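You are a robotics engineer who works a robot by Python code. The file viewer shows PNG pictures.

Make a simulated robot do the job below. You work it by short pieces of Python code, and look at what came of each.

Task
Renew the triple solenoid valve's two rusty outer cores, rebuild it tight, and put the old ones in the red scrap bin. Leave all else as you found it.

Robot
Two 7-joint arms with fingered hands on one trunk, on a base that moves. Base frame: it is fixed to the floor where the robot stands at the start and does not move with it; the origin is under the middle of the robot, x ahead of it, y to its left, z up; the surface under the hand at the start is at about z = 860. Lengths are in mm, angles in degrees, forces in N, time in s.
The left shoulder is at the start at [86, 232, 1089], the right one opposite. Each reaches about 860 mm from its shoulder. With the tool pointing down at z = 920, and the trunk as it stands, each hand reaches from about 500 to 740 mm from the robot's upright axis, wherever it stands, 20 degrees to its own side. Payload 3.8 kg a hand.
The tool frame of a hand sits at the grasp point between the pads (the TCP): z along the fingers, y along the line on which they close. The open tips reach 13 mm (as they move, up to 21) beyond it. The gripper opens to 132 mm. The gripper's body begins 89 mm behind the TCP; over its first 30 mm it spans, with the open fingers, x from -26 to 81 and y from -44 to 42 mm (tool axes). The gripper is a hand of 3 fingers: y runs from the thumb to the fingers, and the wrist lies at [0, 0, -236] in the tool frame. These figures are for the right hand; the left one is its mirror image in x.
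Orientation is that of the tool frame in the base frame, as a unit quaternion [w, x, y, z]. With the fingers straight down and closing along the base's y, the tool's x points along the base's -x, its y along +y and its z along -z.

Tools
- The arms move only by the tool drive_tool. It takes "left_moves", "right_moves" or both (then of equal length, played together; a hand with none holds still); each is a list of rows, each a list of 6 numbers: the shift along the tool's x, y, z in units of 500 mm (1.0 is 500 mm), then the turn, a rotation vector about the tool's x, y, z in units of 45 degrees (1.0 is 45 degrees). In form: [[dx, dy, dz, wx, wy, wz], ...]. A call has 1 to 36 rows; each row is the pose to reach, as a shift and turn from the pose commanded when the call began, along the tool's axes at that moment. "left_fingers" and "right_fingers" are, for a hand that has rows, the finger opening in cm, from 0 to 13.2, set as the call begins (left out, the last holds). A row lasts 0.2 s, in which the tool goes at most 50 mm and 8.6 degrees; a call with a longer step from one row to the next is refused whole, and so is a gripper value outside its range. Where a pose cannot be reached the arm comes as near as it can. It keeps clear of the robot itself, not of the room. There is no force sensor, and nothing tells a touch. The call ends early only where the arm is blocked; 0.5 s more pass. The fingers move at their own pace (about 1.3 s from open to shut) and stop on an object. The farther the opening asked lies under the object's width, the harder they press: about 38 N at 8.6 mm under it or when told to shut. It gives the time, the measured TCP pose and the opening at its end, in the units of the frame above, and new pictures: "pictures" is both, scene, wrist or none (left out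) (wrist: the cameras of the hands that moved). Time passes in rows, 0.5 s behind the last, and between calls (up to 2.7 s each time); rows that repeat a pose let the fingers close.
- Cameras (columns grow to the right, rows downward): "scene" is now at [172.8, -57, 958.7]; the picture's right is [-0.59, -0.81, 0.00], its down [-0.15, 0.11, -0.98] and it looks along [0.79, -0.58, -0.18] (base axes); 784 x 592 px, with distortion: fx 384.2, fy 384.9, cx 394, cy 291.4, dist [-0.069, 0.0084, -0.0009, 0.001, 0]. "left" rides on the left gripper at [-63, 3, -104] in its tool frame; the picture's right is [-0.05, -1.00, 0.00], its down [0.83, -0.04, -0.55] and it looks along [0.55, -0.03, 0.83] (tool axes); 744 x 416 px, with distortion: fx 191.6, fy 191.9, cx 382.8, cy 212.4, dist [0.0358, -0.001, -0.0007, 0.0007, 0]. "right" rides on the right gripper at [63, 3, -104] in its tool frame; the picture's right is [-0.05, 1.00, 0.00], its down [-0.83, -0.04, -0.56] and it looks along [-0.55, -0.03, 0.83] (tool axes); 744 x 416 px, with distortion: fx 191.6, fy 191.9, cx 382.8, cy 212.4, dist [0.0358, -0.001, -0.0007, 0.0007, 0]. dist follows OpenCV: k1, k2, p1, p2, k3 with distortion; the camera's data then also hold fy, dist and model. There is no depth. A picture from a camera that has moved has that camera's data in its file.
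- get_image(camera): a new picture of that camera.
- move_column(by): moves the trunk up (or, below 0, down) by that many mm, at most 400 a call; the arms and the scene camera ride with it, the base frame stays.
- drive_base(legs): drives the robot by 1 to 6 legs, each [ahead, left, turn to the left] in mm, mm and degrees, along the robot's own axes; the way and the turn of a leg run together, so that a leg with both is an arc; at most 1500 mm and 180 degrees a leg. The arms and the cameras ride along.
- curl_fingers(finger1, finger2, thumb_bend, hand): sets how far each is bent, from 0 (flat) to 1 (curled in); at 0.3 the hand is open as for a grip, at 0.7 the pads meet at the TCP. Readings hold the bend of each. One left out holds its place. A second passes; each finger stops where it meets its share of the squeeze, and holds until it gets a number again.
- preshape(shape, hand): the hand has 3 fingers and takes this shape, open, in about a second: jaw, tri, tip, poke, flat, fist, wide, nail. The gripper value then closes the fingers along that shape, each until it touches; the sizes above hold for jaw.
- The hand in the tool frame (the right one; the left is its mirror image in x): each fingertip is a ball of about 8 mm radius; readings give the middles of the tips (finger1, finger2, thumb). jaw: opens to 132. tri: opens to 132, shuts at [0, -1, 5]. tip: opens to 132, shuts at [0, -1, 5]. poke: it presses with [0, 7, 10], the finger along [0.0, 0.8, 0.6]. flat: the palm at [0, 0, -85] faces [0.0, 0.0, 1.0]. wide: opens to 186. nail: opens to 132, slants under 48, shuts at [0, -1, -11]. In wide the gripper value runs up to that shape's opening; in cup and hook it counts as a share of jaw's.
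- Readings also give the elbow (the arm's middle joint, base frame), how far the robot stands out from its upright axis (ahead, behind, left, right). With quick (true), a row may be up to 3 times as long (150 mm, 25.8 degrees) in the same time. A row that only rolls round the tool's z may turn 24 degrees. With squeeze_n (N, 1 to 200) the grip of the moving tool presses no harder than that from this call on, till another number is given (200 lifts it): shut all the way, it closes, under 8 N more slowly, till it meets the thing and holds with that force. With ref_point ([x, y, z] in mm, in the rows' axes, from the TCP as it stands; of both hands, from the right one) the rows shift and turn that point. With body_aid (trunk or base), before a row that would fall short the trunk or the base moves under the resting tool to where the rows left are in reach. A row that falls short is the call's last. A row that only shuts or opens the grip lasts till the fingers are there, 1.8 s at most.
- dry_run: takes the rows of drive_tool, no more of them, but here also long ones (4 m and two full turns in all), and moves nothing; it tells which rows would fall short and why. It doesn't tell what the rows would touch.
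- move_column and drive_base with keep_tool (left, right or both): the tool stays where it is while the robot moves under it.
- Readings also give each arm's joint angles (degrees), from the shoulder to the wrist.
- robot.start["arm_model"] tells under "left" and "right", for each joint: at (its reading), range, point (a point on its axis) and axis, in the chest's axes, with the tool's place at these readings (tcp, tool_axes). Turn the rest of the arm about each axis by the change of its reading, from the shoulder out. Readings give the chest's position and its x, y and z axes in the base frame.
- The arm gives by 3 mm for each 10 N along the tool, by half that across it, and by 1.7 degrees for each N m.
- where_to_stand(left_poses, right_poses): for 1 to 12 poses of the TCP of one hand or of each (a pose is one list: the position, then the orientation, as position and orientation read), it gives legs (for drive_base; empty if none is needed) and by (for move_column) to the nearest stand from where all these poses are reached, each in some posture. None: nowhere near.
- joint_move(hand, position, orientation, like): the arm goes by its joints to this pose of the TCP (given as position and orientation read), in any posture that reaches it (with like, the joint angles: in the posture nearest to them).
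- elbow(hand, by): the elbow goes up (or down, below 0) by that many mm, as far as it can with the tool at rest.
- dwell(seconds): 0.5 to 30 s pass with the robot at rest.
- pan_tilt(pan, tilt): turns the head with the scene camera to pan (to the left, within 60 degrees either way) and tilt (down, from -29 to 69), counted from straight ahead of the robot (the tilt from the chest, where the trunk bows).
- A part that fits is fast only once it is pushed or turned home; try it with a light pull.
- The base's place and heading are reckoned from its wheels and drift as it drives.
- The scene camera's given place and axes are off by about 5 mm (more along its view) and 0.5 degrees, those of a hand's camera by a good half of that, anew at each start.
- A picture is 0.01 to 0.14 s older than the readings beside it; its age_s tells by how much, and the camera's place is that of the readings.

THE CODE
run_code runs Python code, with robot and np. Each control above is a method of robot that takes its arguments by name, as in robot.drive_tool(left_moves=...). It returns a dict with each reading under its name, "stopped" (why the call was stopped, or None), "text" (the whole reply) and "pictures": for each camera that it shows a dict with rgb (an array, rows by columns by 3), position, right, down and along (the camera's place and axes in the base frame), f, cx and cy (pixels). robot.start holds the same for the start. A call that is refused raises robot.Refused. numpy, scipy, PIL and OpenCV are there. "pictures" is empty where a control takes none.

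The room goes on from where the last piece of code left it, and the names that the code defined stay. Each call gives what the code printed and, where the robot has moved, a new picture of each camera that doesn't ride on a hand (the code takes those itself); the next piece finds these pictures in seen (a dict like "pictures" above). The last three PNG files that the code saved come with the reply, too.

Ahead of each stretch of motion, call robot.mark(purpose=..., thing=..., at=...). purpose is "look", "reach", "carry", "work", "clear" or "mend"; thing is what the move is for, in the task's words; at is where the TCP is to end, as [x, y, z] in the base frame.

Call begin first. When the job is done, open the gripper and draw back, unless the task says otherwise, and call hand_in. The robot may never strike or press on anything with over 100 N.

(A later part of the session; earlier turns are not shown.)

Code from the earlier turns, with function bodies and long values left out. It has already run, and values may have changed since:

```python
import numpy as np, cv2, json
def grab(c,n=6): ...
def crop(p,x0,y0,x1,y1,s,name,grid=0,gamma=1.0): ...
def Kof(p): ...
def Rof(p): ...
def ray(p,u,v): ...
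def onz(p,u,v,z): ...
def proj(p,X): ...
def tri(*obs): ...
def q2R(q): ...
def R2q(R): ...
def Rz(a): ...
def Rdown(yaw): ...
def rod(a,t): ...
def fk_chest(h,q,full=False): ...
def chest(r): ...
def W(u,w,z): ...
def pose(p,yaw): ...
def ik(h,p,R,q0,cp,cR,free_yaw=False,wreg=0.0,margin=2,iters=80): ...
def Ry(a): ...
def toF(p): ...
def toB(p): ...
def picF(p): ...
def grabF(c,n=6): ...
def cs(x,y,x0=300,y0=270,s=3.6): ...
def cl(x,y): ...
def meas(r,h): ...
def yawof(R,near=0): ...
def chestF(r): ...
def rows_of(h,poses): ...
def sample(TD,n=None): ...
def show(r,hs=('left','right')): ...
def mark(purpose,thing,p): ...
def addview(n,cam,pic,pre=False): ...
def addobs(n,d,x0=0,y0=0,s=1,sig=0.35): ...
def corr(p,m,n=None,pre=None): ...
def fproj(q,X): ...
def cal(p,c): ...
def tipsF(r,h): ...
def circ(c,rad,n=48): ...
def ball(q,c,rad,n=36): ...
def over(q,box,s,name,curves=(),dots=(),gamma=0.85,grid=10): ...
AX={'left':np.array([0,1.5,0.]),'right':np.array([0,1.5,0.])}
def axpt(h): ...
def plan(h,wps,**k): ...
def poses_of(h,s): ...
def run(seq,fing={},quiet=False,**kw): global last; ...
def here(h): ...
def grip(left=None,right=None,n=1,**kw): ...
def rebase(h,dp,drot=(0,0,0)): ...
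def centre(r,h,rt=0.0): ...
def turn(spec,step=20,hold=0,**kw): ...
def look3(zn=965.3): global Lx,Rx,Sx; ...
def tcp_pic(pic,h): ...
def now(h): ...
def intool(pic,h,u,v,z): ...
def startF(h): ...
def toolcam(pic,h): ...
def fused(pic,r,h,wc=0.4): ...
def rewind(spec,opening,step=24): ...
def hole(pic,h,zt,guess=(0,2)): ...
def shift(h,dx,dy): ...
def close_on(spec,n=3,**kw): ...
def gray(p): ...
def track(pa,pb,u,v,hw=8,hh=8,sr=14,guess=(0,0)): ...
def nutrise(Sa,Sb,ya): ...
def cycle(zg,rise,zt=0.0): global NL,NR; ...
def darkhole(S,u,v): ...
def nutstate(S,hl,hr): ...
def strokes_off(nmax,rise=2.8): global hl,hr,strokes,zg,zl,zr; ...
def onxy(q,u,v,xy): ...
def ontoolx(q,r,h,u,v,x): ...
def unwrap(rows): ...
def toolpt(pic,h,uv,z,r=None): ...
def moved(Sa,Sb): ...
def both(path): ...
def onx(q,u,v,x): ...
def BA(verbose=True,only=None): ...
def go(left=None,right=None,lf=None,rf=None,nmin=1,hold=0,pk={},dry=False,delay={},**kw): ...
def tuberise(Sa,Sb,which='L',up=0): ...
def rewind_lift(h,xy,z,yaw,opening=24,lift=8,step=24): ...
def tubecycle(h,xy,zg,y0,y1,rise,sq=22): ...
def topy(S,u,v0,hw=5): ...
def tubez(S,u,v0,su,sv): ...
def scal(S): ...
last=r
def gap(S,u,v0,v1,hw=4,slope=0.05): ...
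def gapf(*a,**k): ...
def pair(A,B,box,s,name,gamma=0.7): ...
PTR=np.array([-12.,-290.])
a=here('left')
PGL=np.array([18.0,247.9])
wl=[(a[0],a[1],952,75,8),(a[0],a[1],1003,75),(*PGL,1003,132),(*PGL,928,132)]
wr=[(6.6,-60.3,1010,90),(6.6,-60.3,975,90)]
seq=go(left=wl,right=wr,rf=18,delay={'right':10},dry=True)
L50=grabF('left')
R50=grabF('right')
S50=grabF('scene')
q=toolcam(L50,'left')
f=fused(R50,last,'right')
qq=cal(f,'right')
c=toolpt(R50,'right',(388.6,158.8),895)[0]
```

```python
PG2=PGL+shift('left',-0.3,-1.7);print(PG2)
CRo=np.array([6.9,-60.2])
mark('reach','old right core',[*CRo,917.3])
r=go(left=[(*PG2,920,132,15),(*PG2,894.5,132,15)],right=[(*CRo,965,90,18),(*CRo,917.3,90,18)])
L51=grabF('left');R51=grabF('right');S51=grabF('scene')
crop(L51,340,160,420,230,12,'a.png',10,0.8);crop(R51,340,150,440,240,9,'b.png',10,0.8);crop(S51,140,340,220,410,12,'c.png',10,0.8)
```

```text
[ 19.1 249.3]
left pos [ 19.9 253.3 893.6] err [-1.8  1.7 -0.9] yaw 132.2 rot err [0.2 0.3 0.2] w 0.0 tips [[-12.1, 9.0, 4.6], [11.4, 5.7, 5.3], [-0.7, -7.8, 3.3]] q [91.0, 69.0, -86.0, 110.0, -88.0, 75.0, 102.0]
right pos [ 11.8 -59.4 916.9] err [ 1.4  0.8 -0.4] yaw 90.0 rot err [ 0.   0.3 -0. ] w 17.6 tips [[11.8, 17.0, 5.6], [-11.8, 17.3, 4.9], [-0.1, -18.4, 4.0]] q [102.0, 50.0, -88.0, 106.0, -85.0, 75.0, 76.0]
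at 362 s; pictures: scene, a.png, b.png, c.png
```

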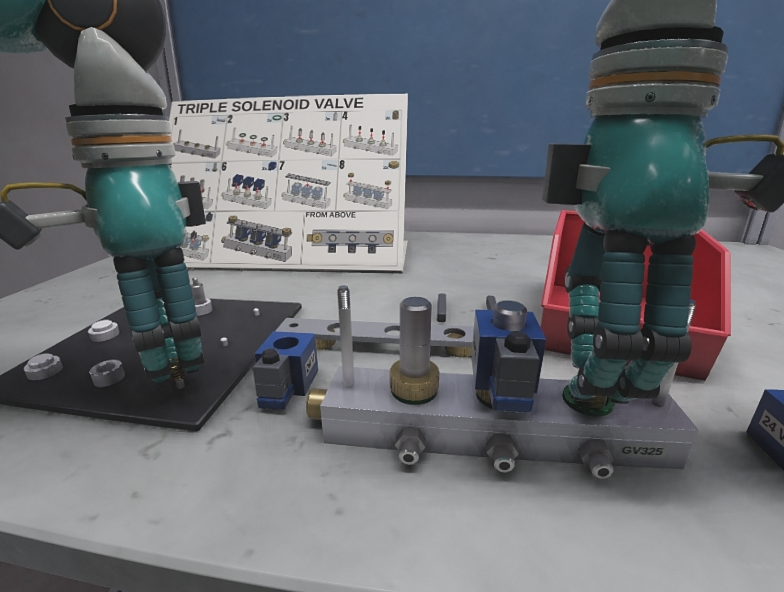

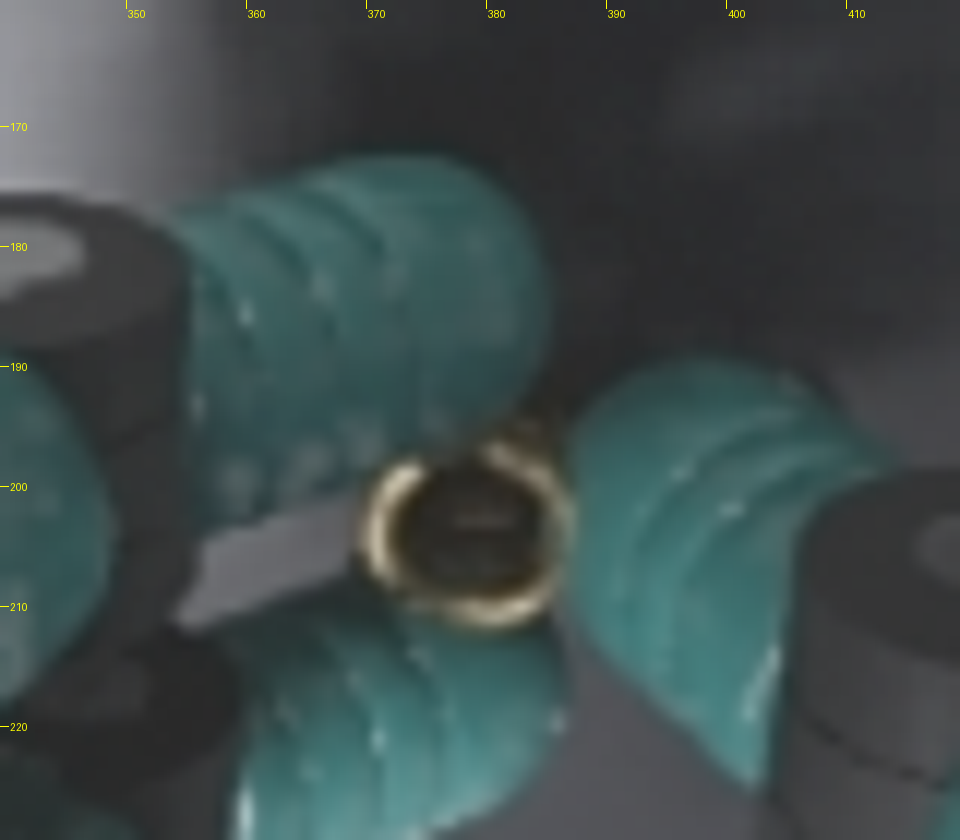

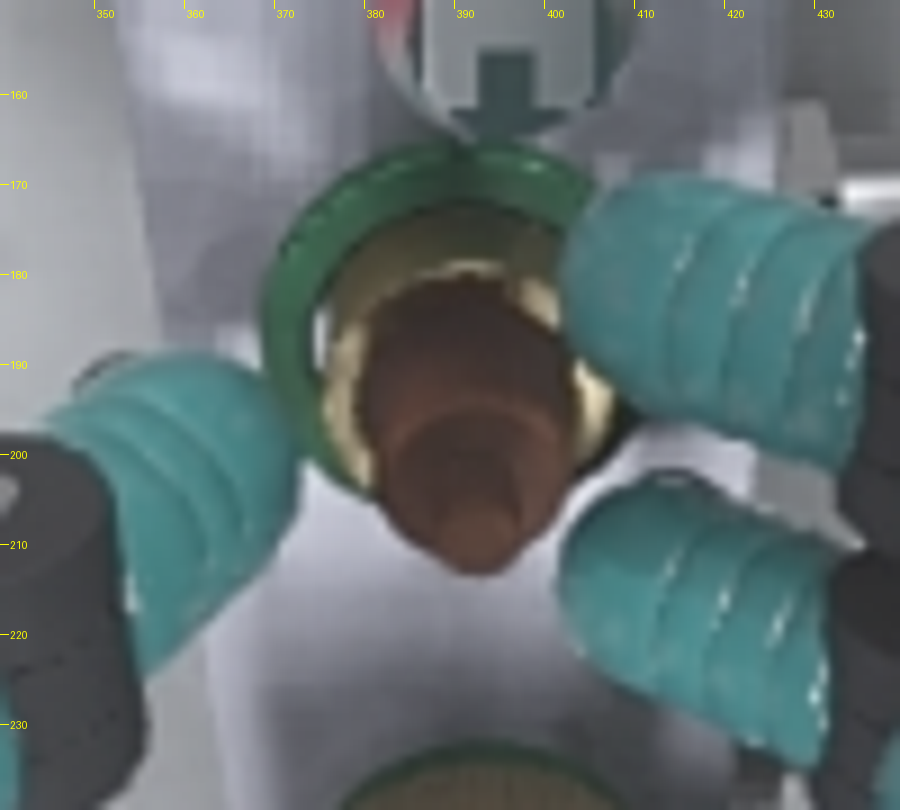

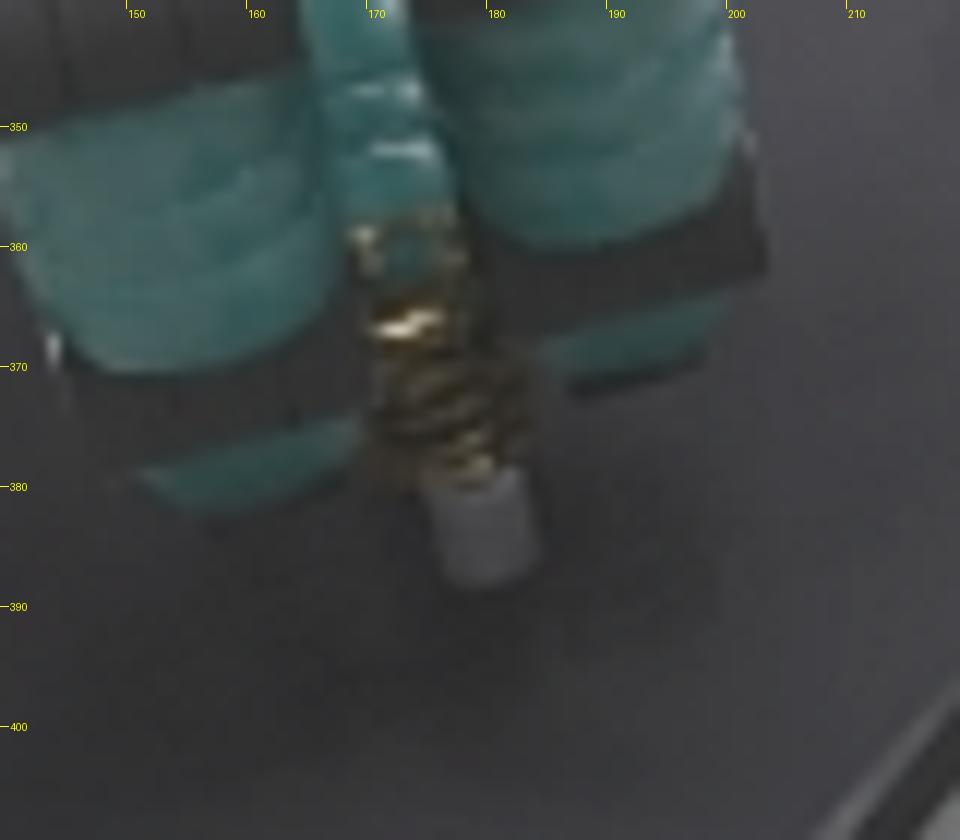

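```python
q=scal(S51);print(q.get('n'))
pg=onz(q,178.9,379.8,875.8);print(pg)
over(q,(160,355,200,395),22,'a.png',[circ((pg[0],pg[1],878),5.6),circ((pg[0],pg[1],875.8),3),circ((pg[0],pg[1],869.5),3)],gamma=0.5)
qq=toolcam(R51,'right');print(onz(qq,392.6,209.3,917-925),onz(qq,392.2,202.3,1))
over(qq,(360,165,425,225),14,'b.png',[circ((0,4.5,1),6.7),circ((0,4.5,-8),3)])
```

```text
4
[ 17.1 248.7 875.8]
a.png origin 160 355 scale 22
[-0.2  4.6 -8. ] [-0.9  4.7  1. ]
b.png origin 360 165 scale 14
at 362 s; pictures: a.png, b.png
```

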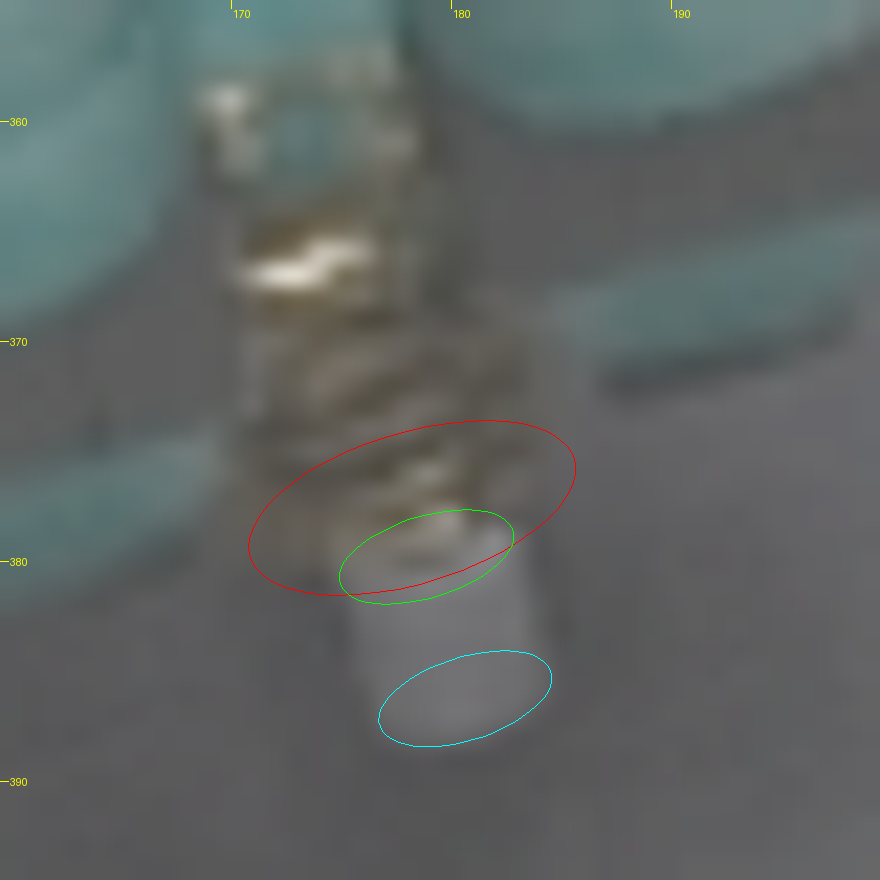

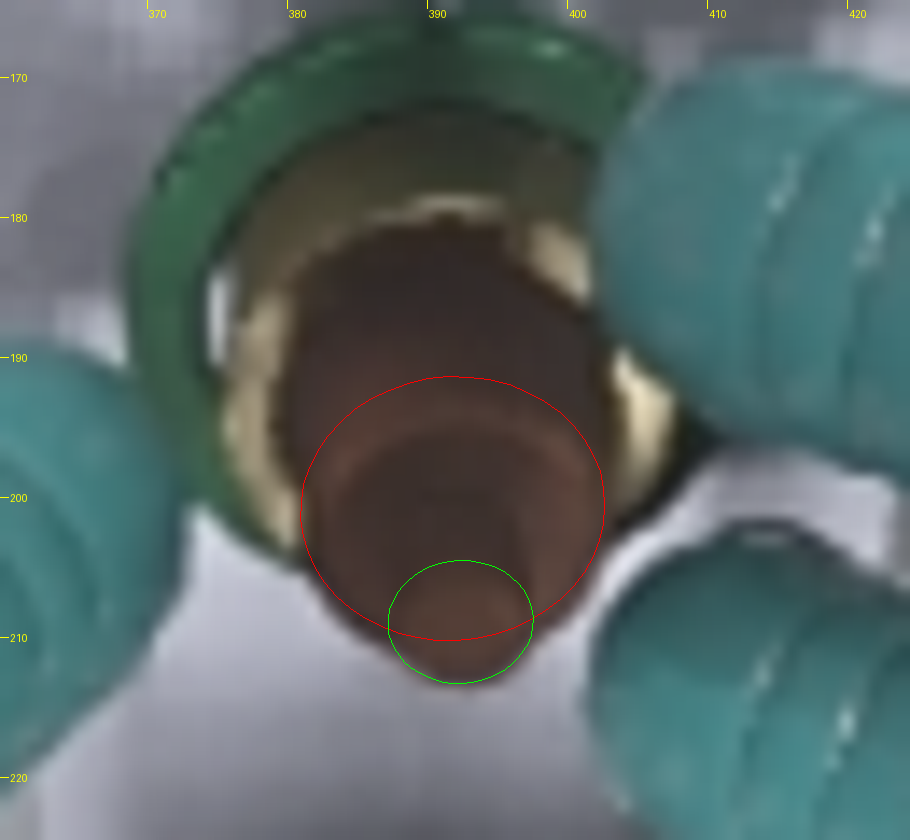

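```python
PG3=PG2+[0.6,-1.0];CRo=CRo+[0,0.3]
mark('carry','spring of the right core',[*PG3,886.2])
seq={'left':np.array([[*PG3,893.5,132],[*PG3,891,132],[*PG3,888.3,132],[*PG3,886.6,132],[*PG3,886.2,132]]),'right':np.array([[*CRo,917.3,90]]*5)}
r=run(seq,{'right':0},squeeze_n=4)
print(centre(r,'right',0.5))
L52=grabF('left');R52=grabF('right');S52=grabF('scene')
crop(L52,340,160,420,230,12,'a.png',10,0.8);crop(R52,340,150,440,240,9,'b.png',10,0.8);crop(S52,140,340,220,410,12,'c.png',10,0.6)
```

```text
left pos [ 19.6 252.8 886.8] err [-2.8  2.1  0.6] yaw 132.2 rot err [0.1 0.3 0.2] w 0.0 tips [[-12.1, 9.0, 4.6], [11.4, 5.7, 5.3], [-0.7, -7.8, 3.3]] q [91.0, 69.0, -86.0, 110.0, -89.0, 74.0, 103.0]
right pos [  9.4 -59.3 917.6] err [-1.   0.6  0.3] yaw 90.0 rot err [ 0.   0.4 -0. ] w 6.2 tips [[11.3, 11.4, 7.0], [-11.5, 12.6, 6.3], [-0.4, -11.2, 2.7]] q [102.0, 50.0, -88.0, 106.0, -85.0, 75.0, 76.0]
(array([-0.5,  3.5,  5.3]), array([  5.8, -58.7, 912.3]), np.float64(14.2))
at 363 s; pictures: scene, a.png, b.png, c.png
```

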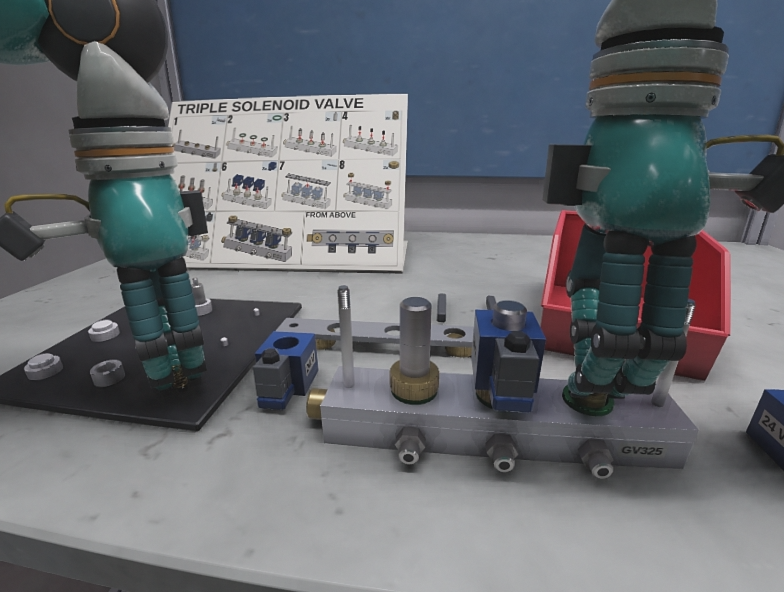

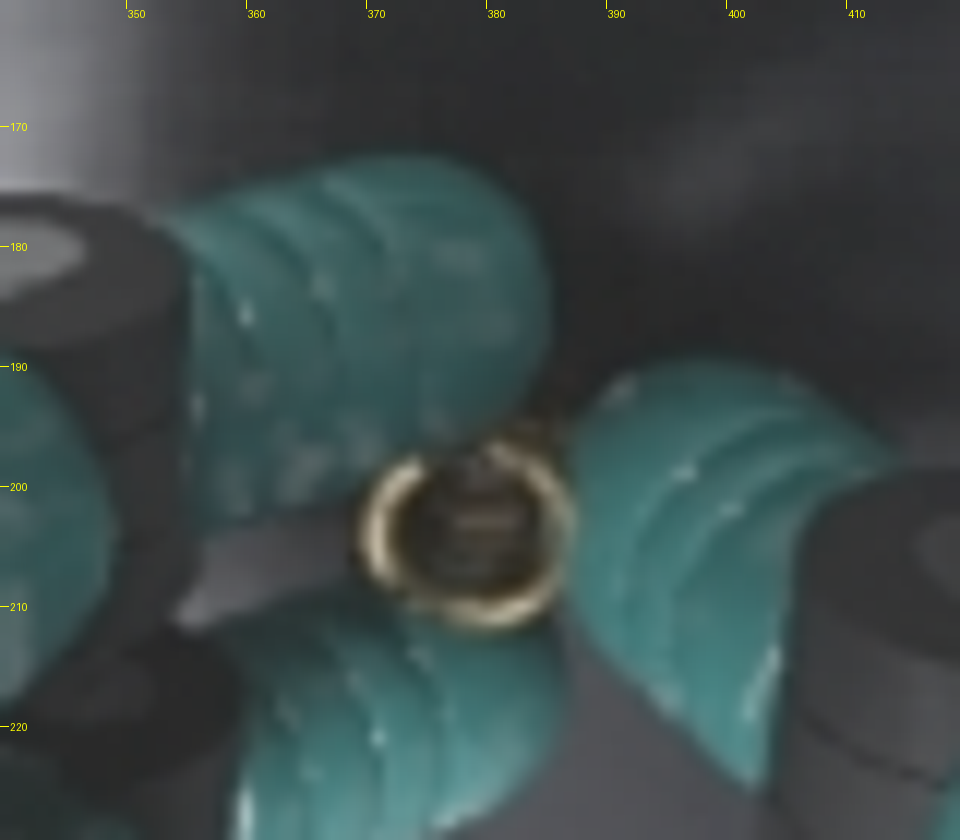

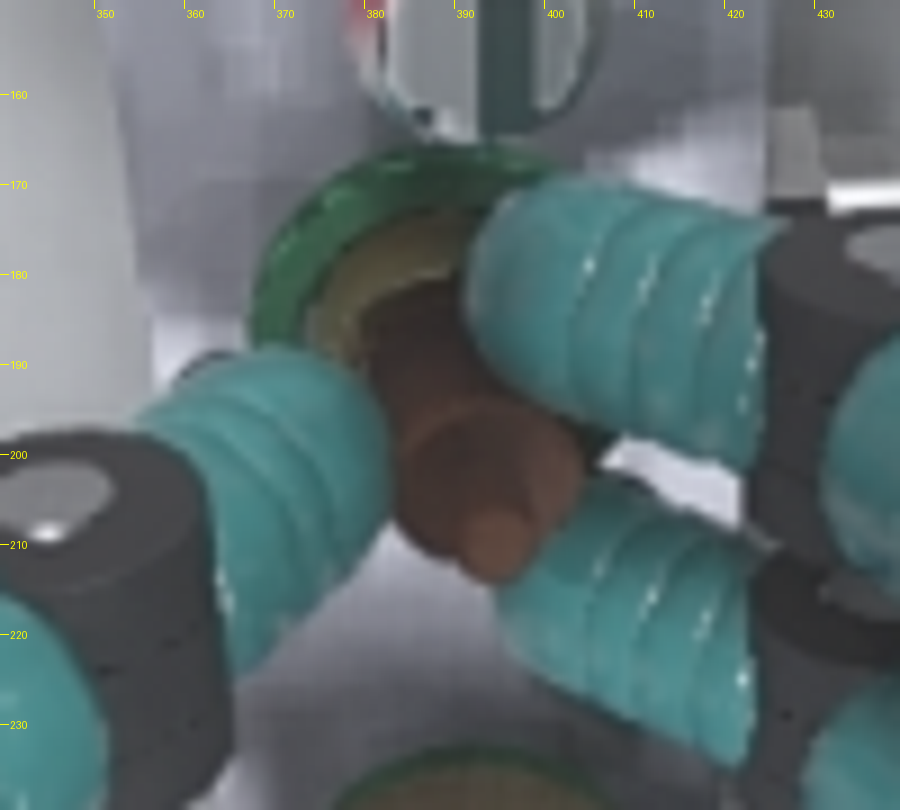

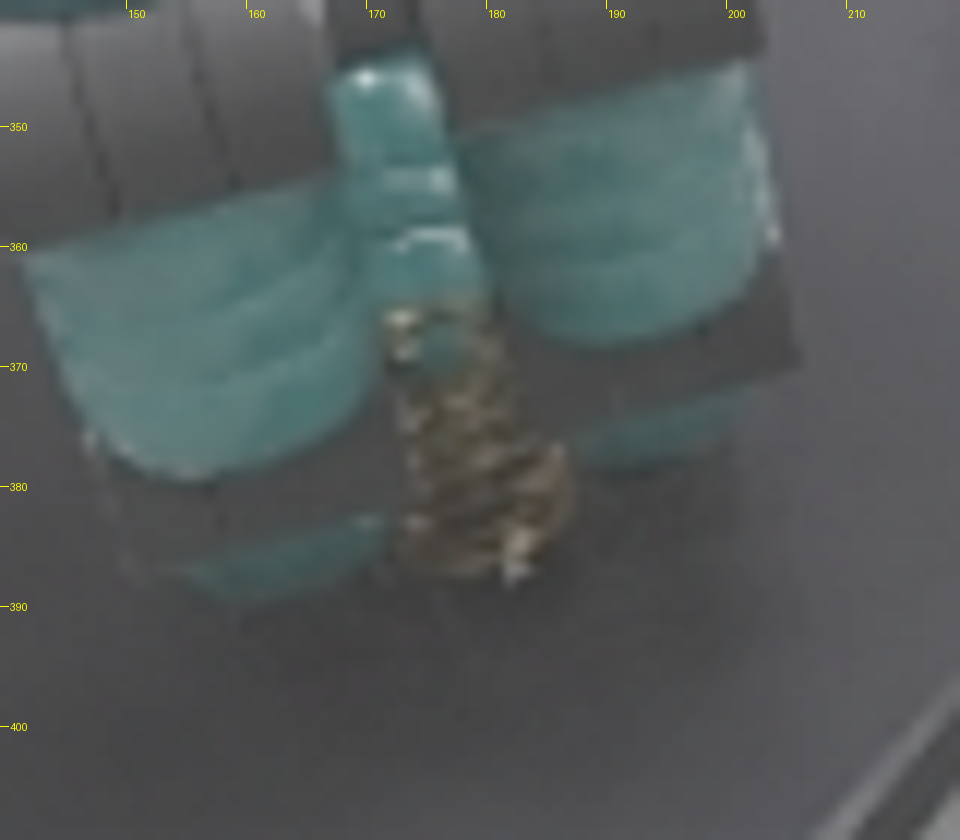

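```python
mark('clear','spring of the right core',[*PG3,886.2])
r=grip(left=17,n=1,quiet=True)
AX['left']=np.array([0,3.5,0.])
a=here('left');C3=np.array([159.6,320.5]);BIN2=np.array([158.5,-169.5])
wl=[(a[0],a[1],905,132,12),(a[0],a[1],945,132),(*C3,950,128),(*C3,928,128)]
wr=[(*CRo,942,90,8),(*CRo,1012,90),(*BIN2,1012,73),(*BIN2,908,73,30)]
mark('carry','old right core to the scrap bin',[*BIN2,908])
r=go(left=wl,right=wr)
L53=grabF('left');R53=grabF('right');S53=grabF('scene')
crop(L53,330,140,440,240,9,'a.png',10,0.8);crop(R53,200,40,580,340,2.6,'b.png',20,0.8);crop(S53,140,260,300,410,6,'c.png',10,0.6)
```

```text
left pos [160.  323.2 927.3] err [-2.3  0.5 -0.7] yaw 128.2 rot err [0.1 0.4 0.2] w 16.0 tips [[-12.5, 17.1, 5.1], [13.0, 15.8, 4.8], [0.6, -17.2, 3.8]] q [93.0, 59.0, -82.0, 68.0, -81.0, 82.0, 67.0]
right pos [ 163.4 -168.2  909.1] err [1.5 2.3 1.1] yaw 72.9 rot err [ 0.2  0.2 -0.1] w 6.3 tips [[12.9, 9.1, 5.1], [-11.9, 10.3, 5.2], [0.6, -11.9, 3.5]] q [97.0, 47.0, -87.0, 67.0, -80.0, 79.0, 56.0]
at 368 s; pictures: scene, a.png, b.png, c.png
```

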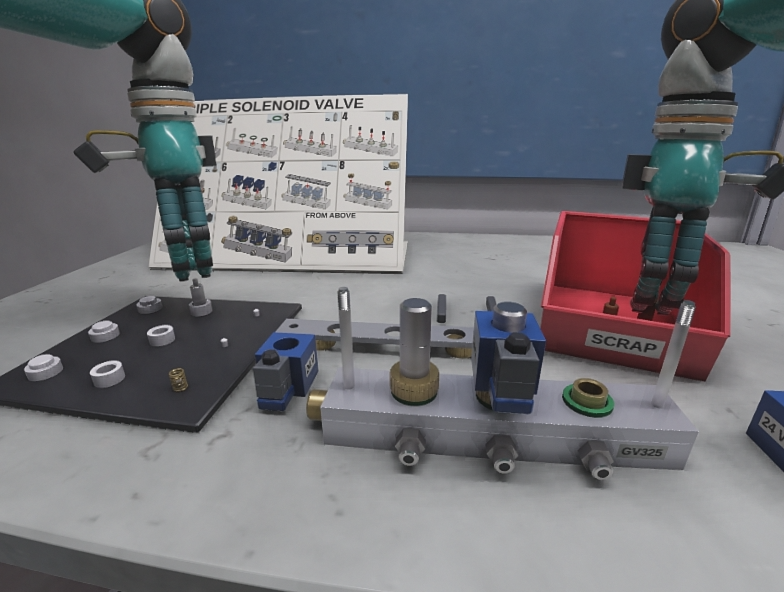

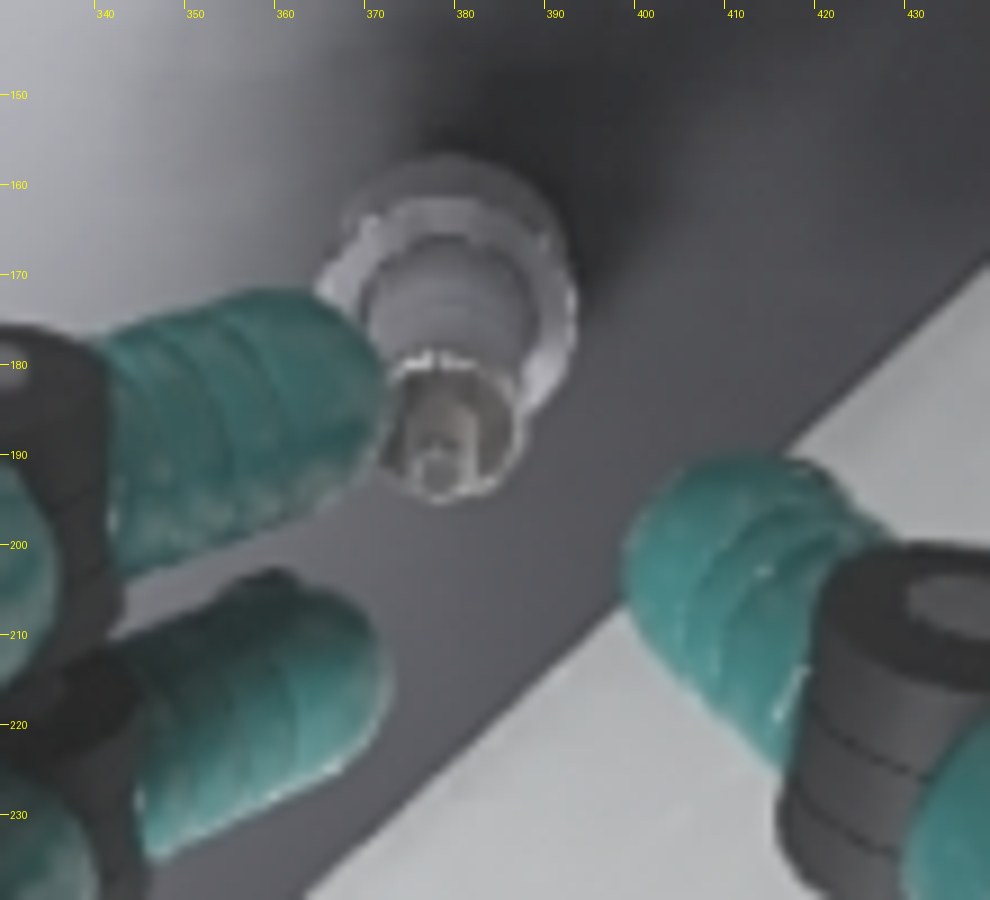

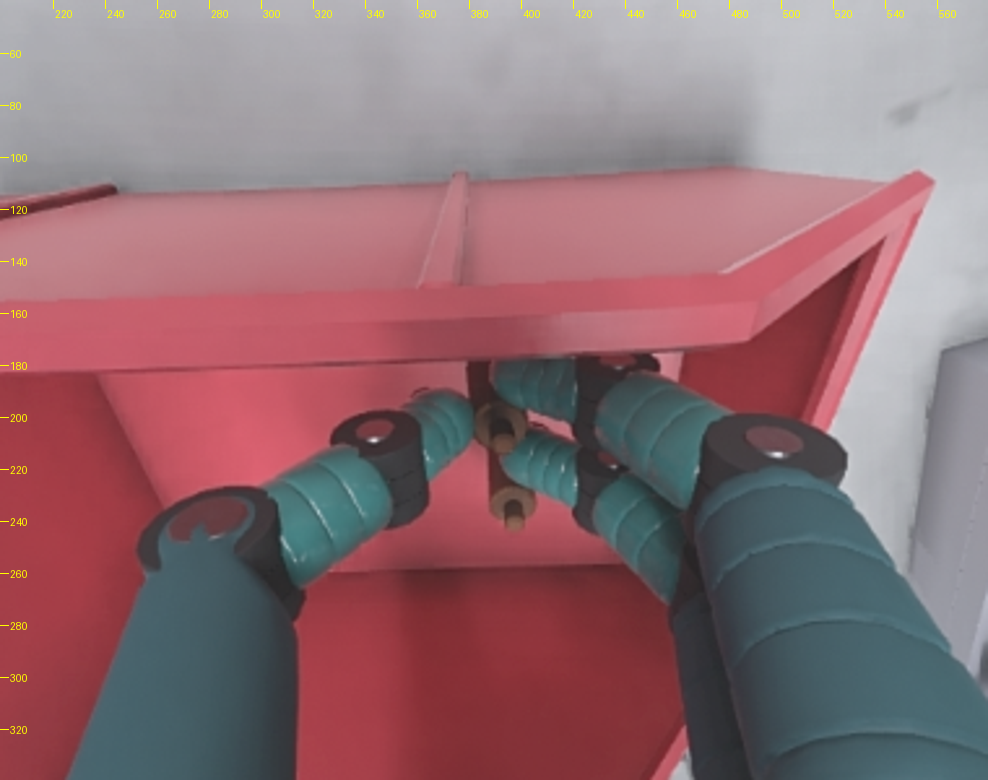

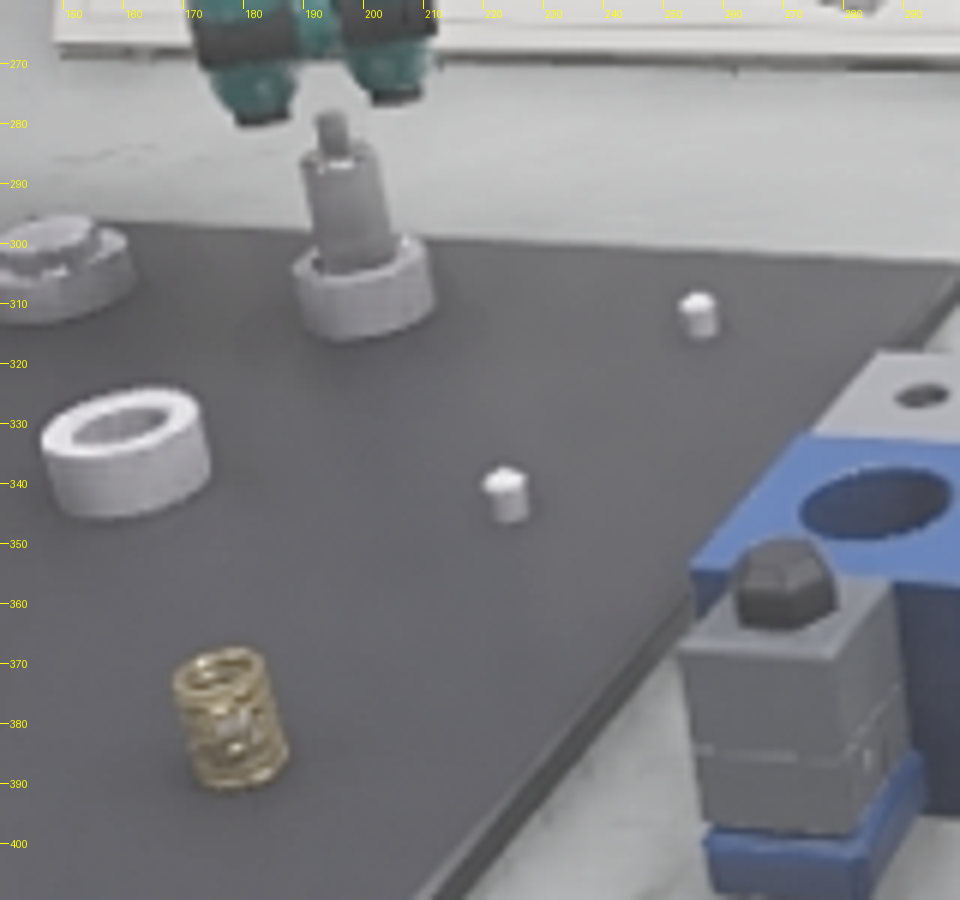

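```python
qq=toolcam(L53,'left');zt=927.5
print(onz(qq,378.3,192.0,zt-910),onz(qq,379.2,186.6,zt-901),onz(qq,379.5,174.5,zt-882))
over(qq,(355,150,405,205),16,'a.png',[circ((-0.5,4.2,zt-901),6.7),circ((-0.5,4.2,zt-910),3),circ((-0.5,4.2,zt-882),12)])
```

```text
[ 0.6  4.5 17.5] [ 0.8  4.  26.5] [-0.8  4.1 45.5]
a.png origin 355 150 scale 16
at 368 s; pictures: a.png
```

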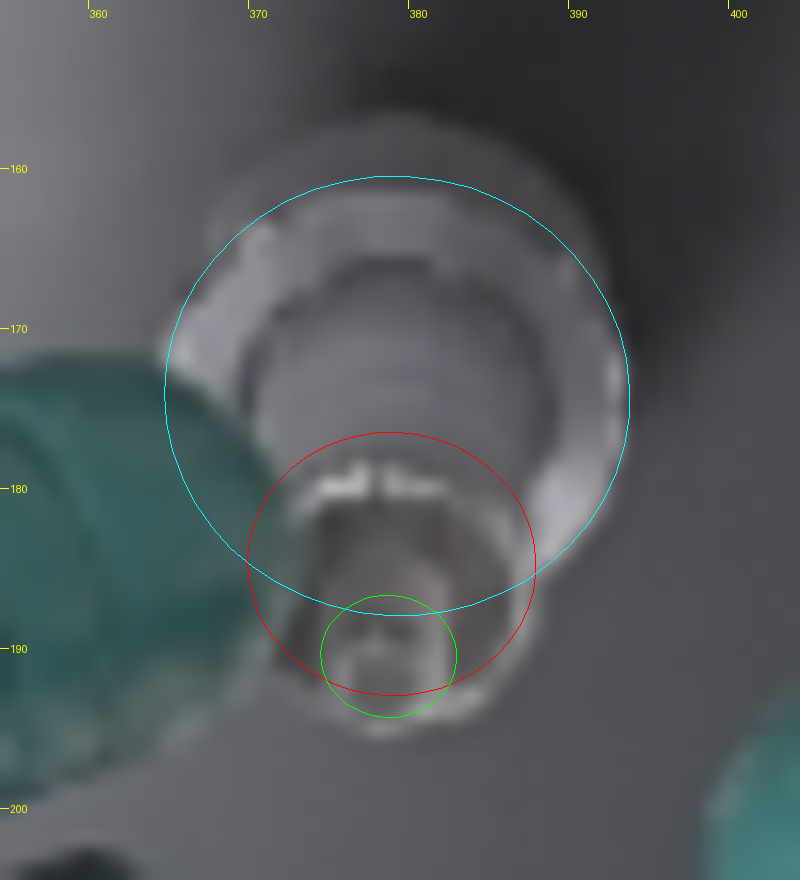

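```python
C3b=C3+shift('left',0.2,1.2);print(C3b)
mark('reach','new core',[*C3b,902.3])
sl=sample(plan('left',[(*C3b,922,128,14),(*C3b,902.3,128,14)]),4)
r=run({'left':sl,'right':np.array([here('right')]*4)},{'right':26})
L54=grabF('left');R54=grabF('right')
qq=toolcam(L54,'left')
over(qq,(350,165,415,230),14,'a.png',[circ((0.3,2.8,1),6.7),circ((0.3,2.8,-8),3)]);crop(R54,300,140,480,300,5,'b.png',20,0.8)
```

```text
[158.8 319.6]
left pos [161.1 323.8 901.7] err [-0.5  2.  -0.6] yaw 128.2 rot err [0.2 0.3 0.2] w 16.0 tips [[-12.5, 17.1, 5.1], [13.0, 15.8, 4.8], [0.6, -17.2, 3.8]] q [91.0, 58.0, -83.0, 68.0, -82.0, 80.0, 67.0]
right pos [ 163.3 -168.1  909.3] err [1.5 2.4 1.3] yaw 72.9 rot err [ 0.2  0.2 -0.1] w 26.1 tips [[11.3, 20.3, 5.1], [-12.1, 21.3, 4.7], [0.1, -21.7, 3.4]] q [97.0, 47.0, -87.0, 67.0, -80.0, 79.0, 56.0]
a.png origin 350 165 scale 14
at 369 s; pictures: scene, a.png, b.png
```

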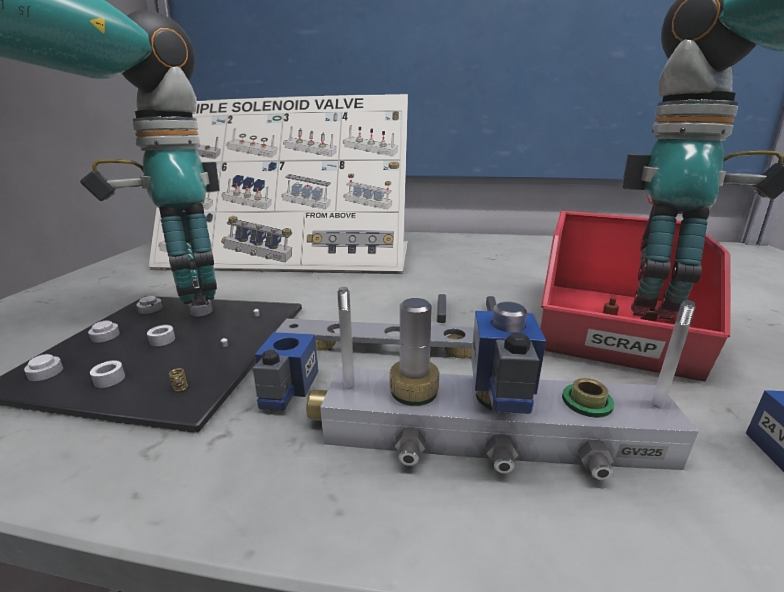

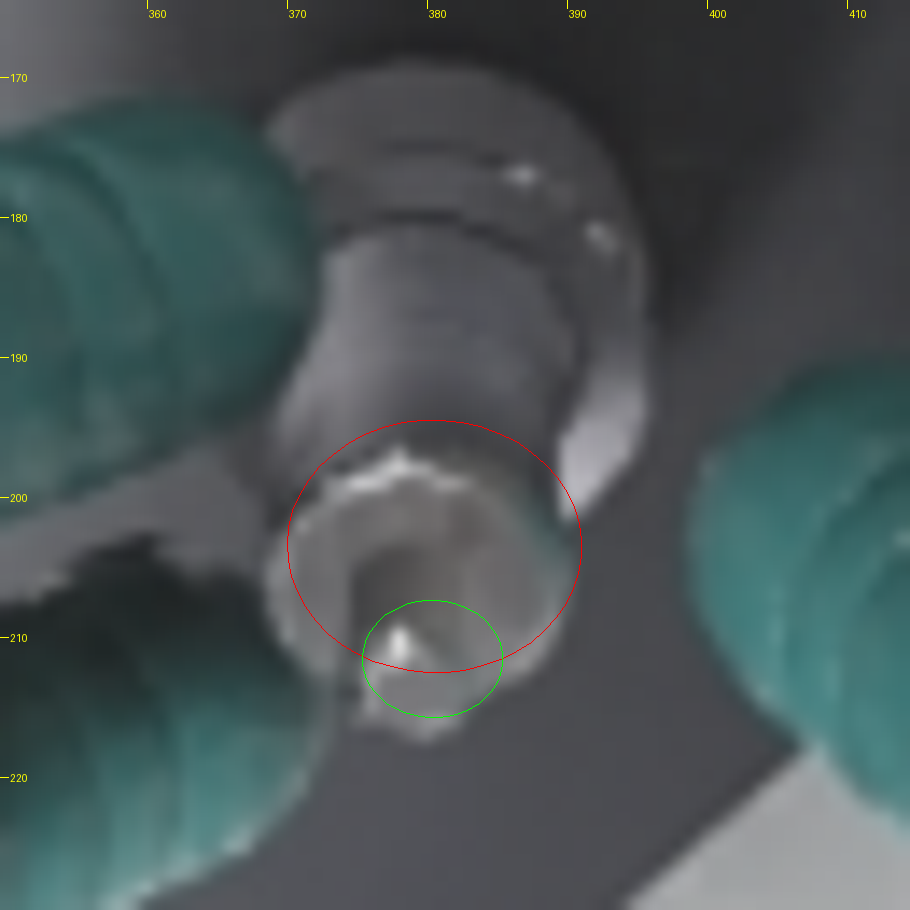

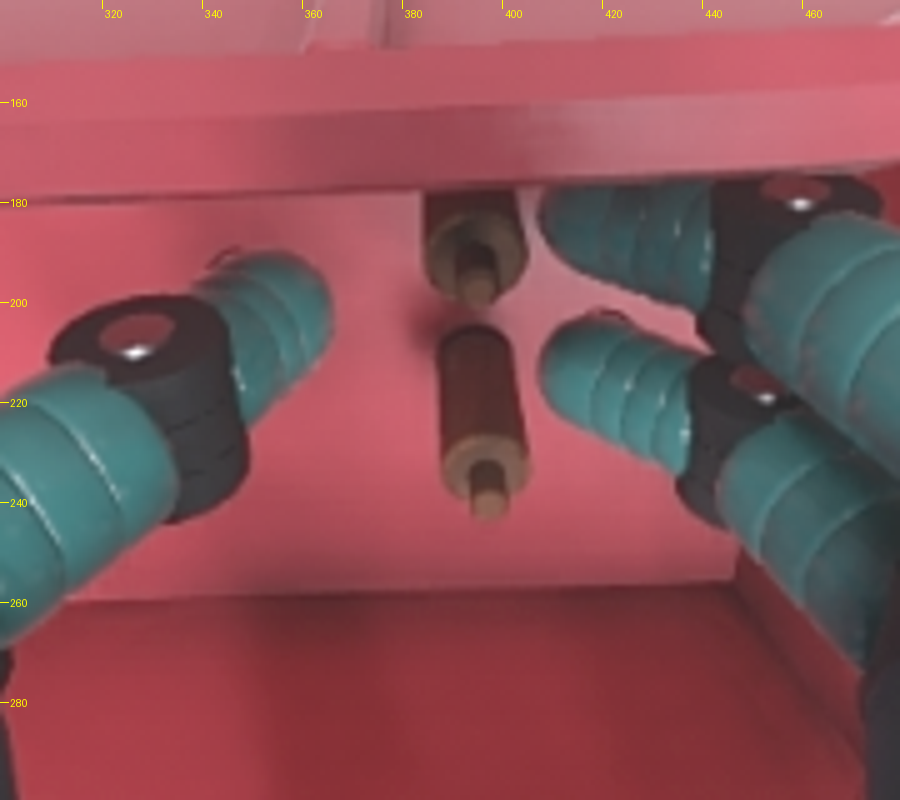

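```python
C3c=C3b+shift('left',0.8,0.4)
mark('reach','new core',[*C3c,902.3])
a=here('right')
sr=sample(plan('right',[(a[0],a[1],1000,73)]),6)
r=run({'left':np.array([[*C3c,902.3,128]]*6),'right':sr},{'left':0},squeeze_n=4)
print(centre(r,'left',0.5))
L55=grabF('left')
qq=toolcam(L55,'left')
over(qq,(350,165,415,230),14,'a.png',[circ((0.3,2.8,1),6.7),circ((0.3,2.8,-8),3)])
```

```text
left pos [161.  322.8 901.1] err [-0.7  1.9 -1.2] yaw 128.2 rot err [0.1 0.4 0.2] w 2.8 tips [[-12.3, 10.6, 5.3], [11.8, 7.7, 5.1], [0.5, -10.7, 3.9]] q [91.0, 58.0, -83.0, 68.0, -82.0, 80.0, 67.0]
right pos [ 162.5 -168.8  999.6] err [ 0.7  1.7 -0.4] yaw 72.9 rot err [ 0.2  0.2 -0.1] w 25.2 tips [[12.8, 21.4, 5.0], [-12.1, 21.3, 4.7], [0.1, -21.7, 3.4]] q [106.0, 50.0, -87.0, 67.0, -75.0, 86.0, 55.0]
(array([-1. ,  3.2,  4.8]), array([157.8, 321.6, 896.4]), np.float64(13.5))
a.png origin 350 165 scale 14
at 370 s; pictures: scene, a.png
```

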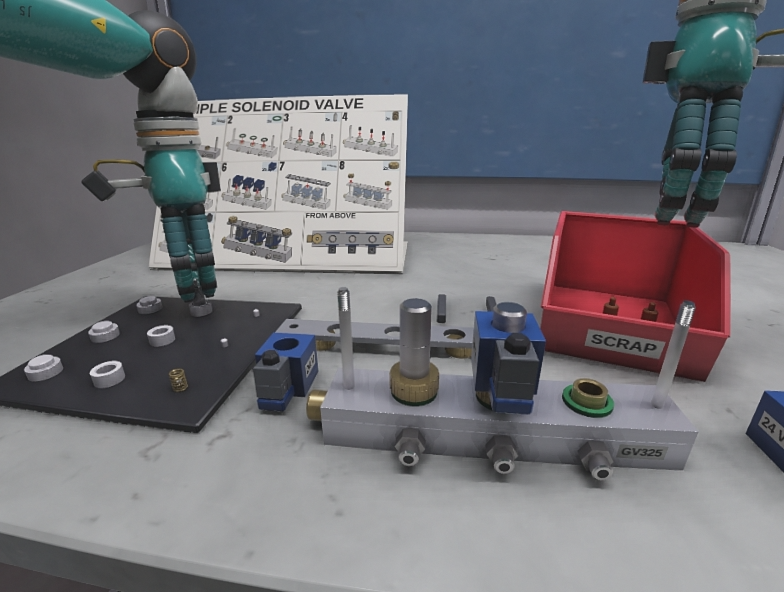

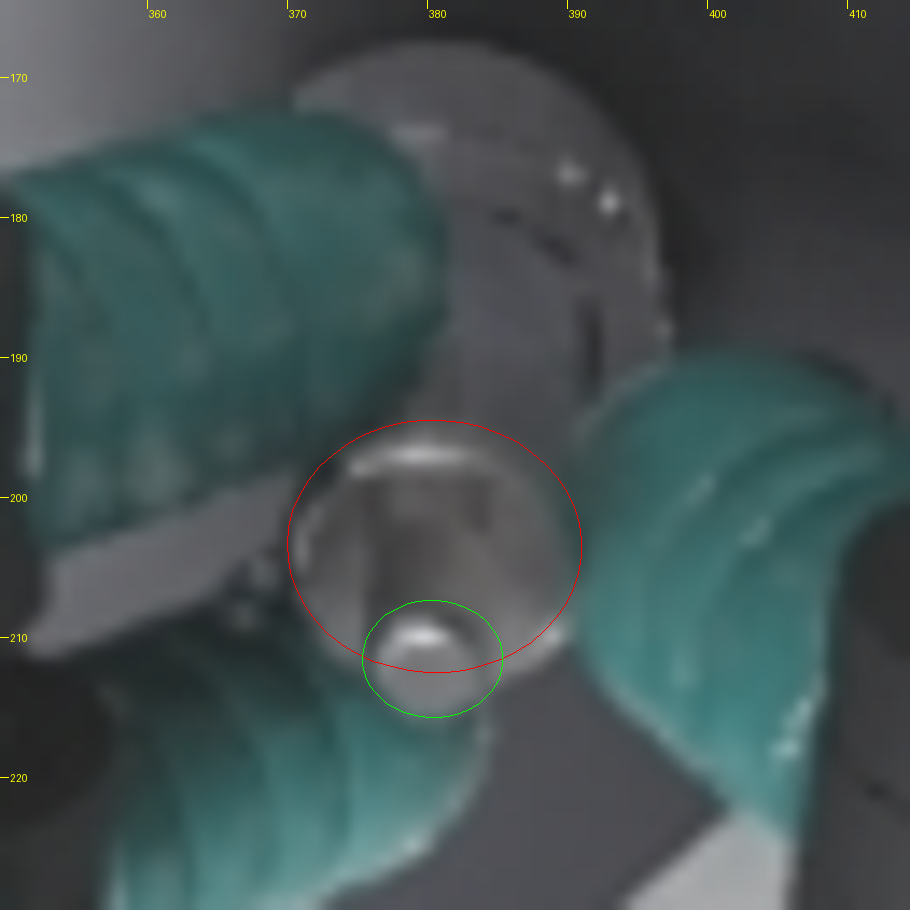

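```python
AX['left']=np.array([0,2.8,0.]);AX['right']=np.array([0.3,2.8,0.])
a=here('left');SRc=np.array([7.9,-60.1]);print(PTR)
wl=[(a[0],a[1],922,128,7),(a[0],a[1],1016,124),(*SRc,1016,75),(*SRc,944,75,25)]
wr=[(PTR[0],PTR[1],1005,250),(PTR[0],PTR[1],960,270)]
mark('carry','new core to the right seat',[*SRc,944])
r=go(left=wl,right=wr,rf=28)
L56=grabF('left');R56=grabF('right');S56=grabF('scene')
crop(L56,340,150,430,235,11,'a.png',10,0.8);crop(R56,340,130,440,240,8,'b.png',10,0.8);crop(S56,545,320,645,425,9,'c.png',10,0.7)
```

```text
[ -12. -290.]
left pos [  8.1 -59.2 943.5] err [-2.5  1.6 -0.5] yaw 74.9 rot err [ 0.2  0.2 -0.1] w 2.8 tips [[-12.3, 10.6, 5.3], [11.8, 7.7, 5.1], [0.5, -10.7, 3.9]] q [107.0, 22.0, -82.0, 82.0, -83.0, 82.0, 67.0]
right pos [ -15.1 -290.4  959.7] err [-0.3 -0.1 -0.3] yaw 269.9 rot err [-0.3  0.  -0.1] w 26.7 tips [[12.5, 21.8, 5.6], [-12.4, 21.3, 4.7], [-0.1, -23.4, 4.3]] q [87.0, 87.0, -75.0, 116.0, -82.0, 81.0, -132.0]
at 376 s; pictures: scene, a.png, b.png, c.png
```

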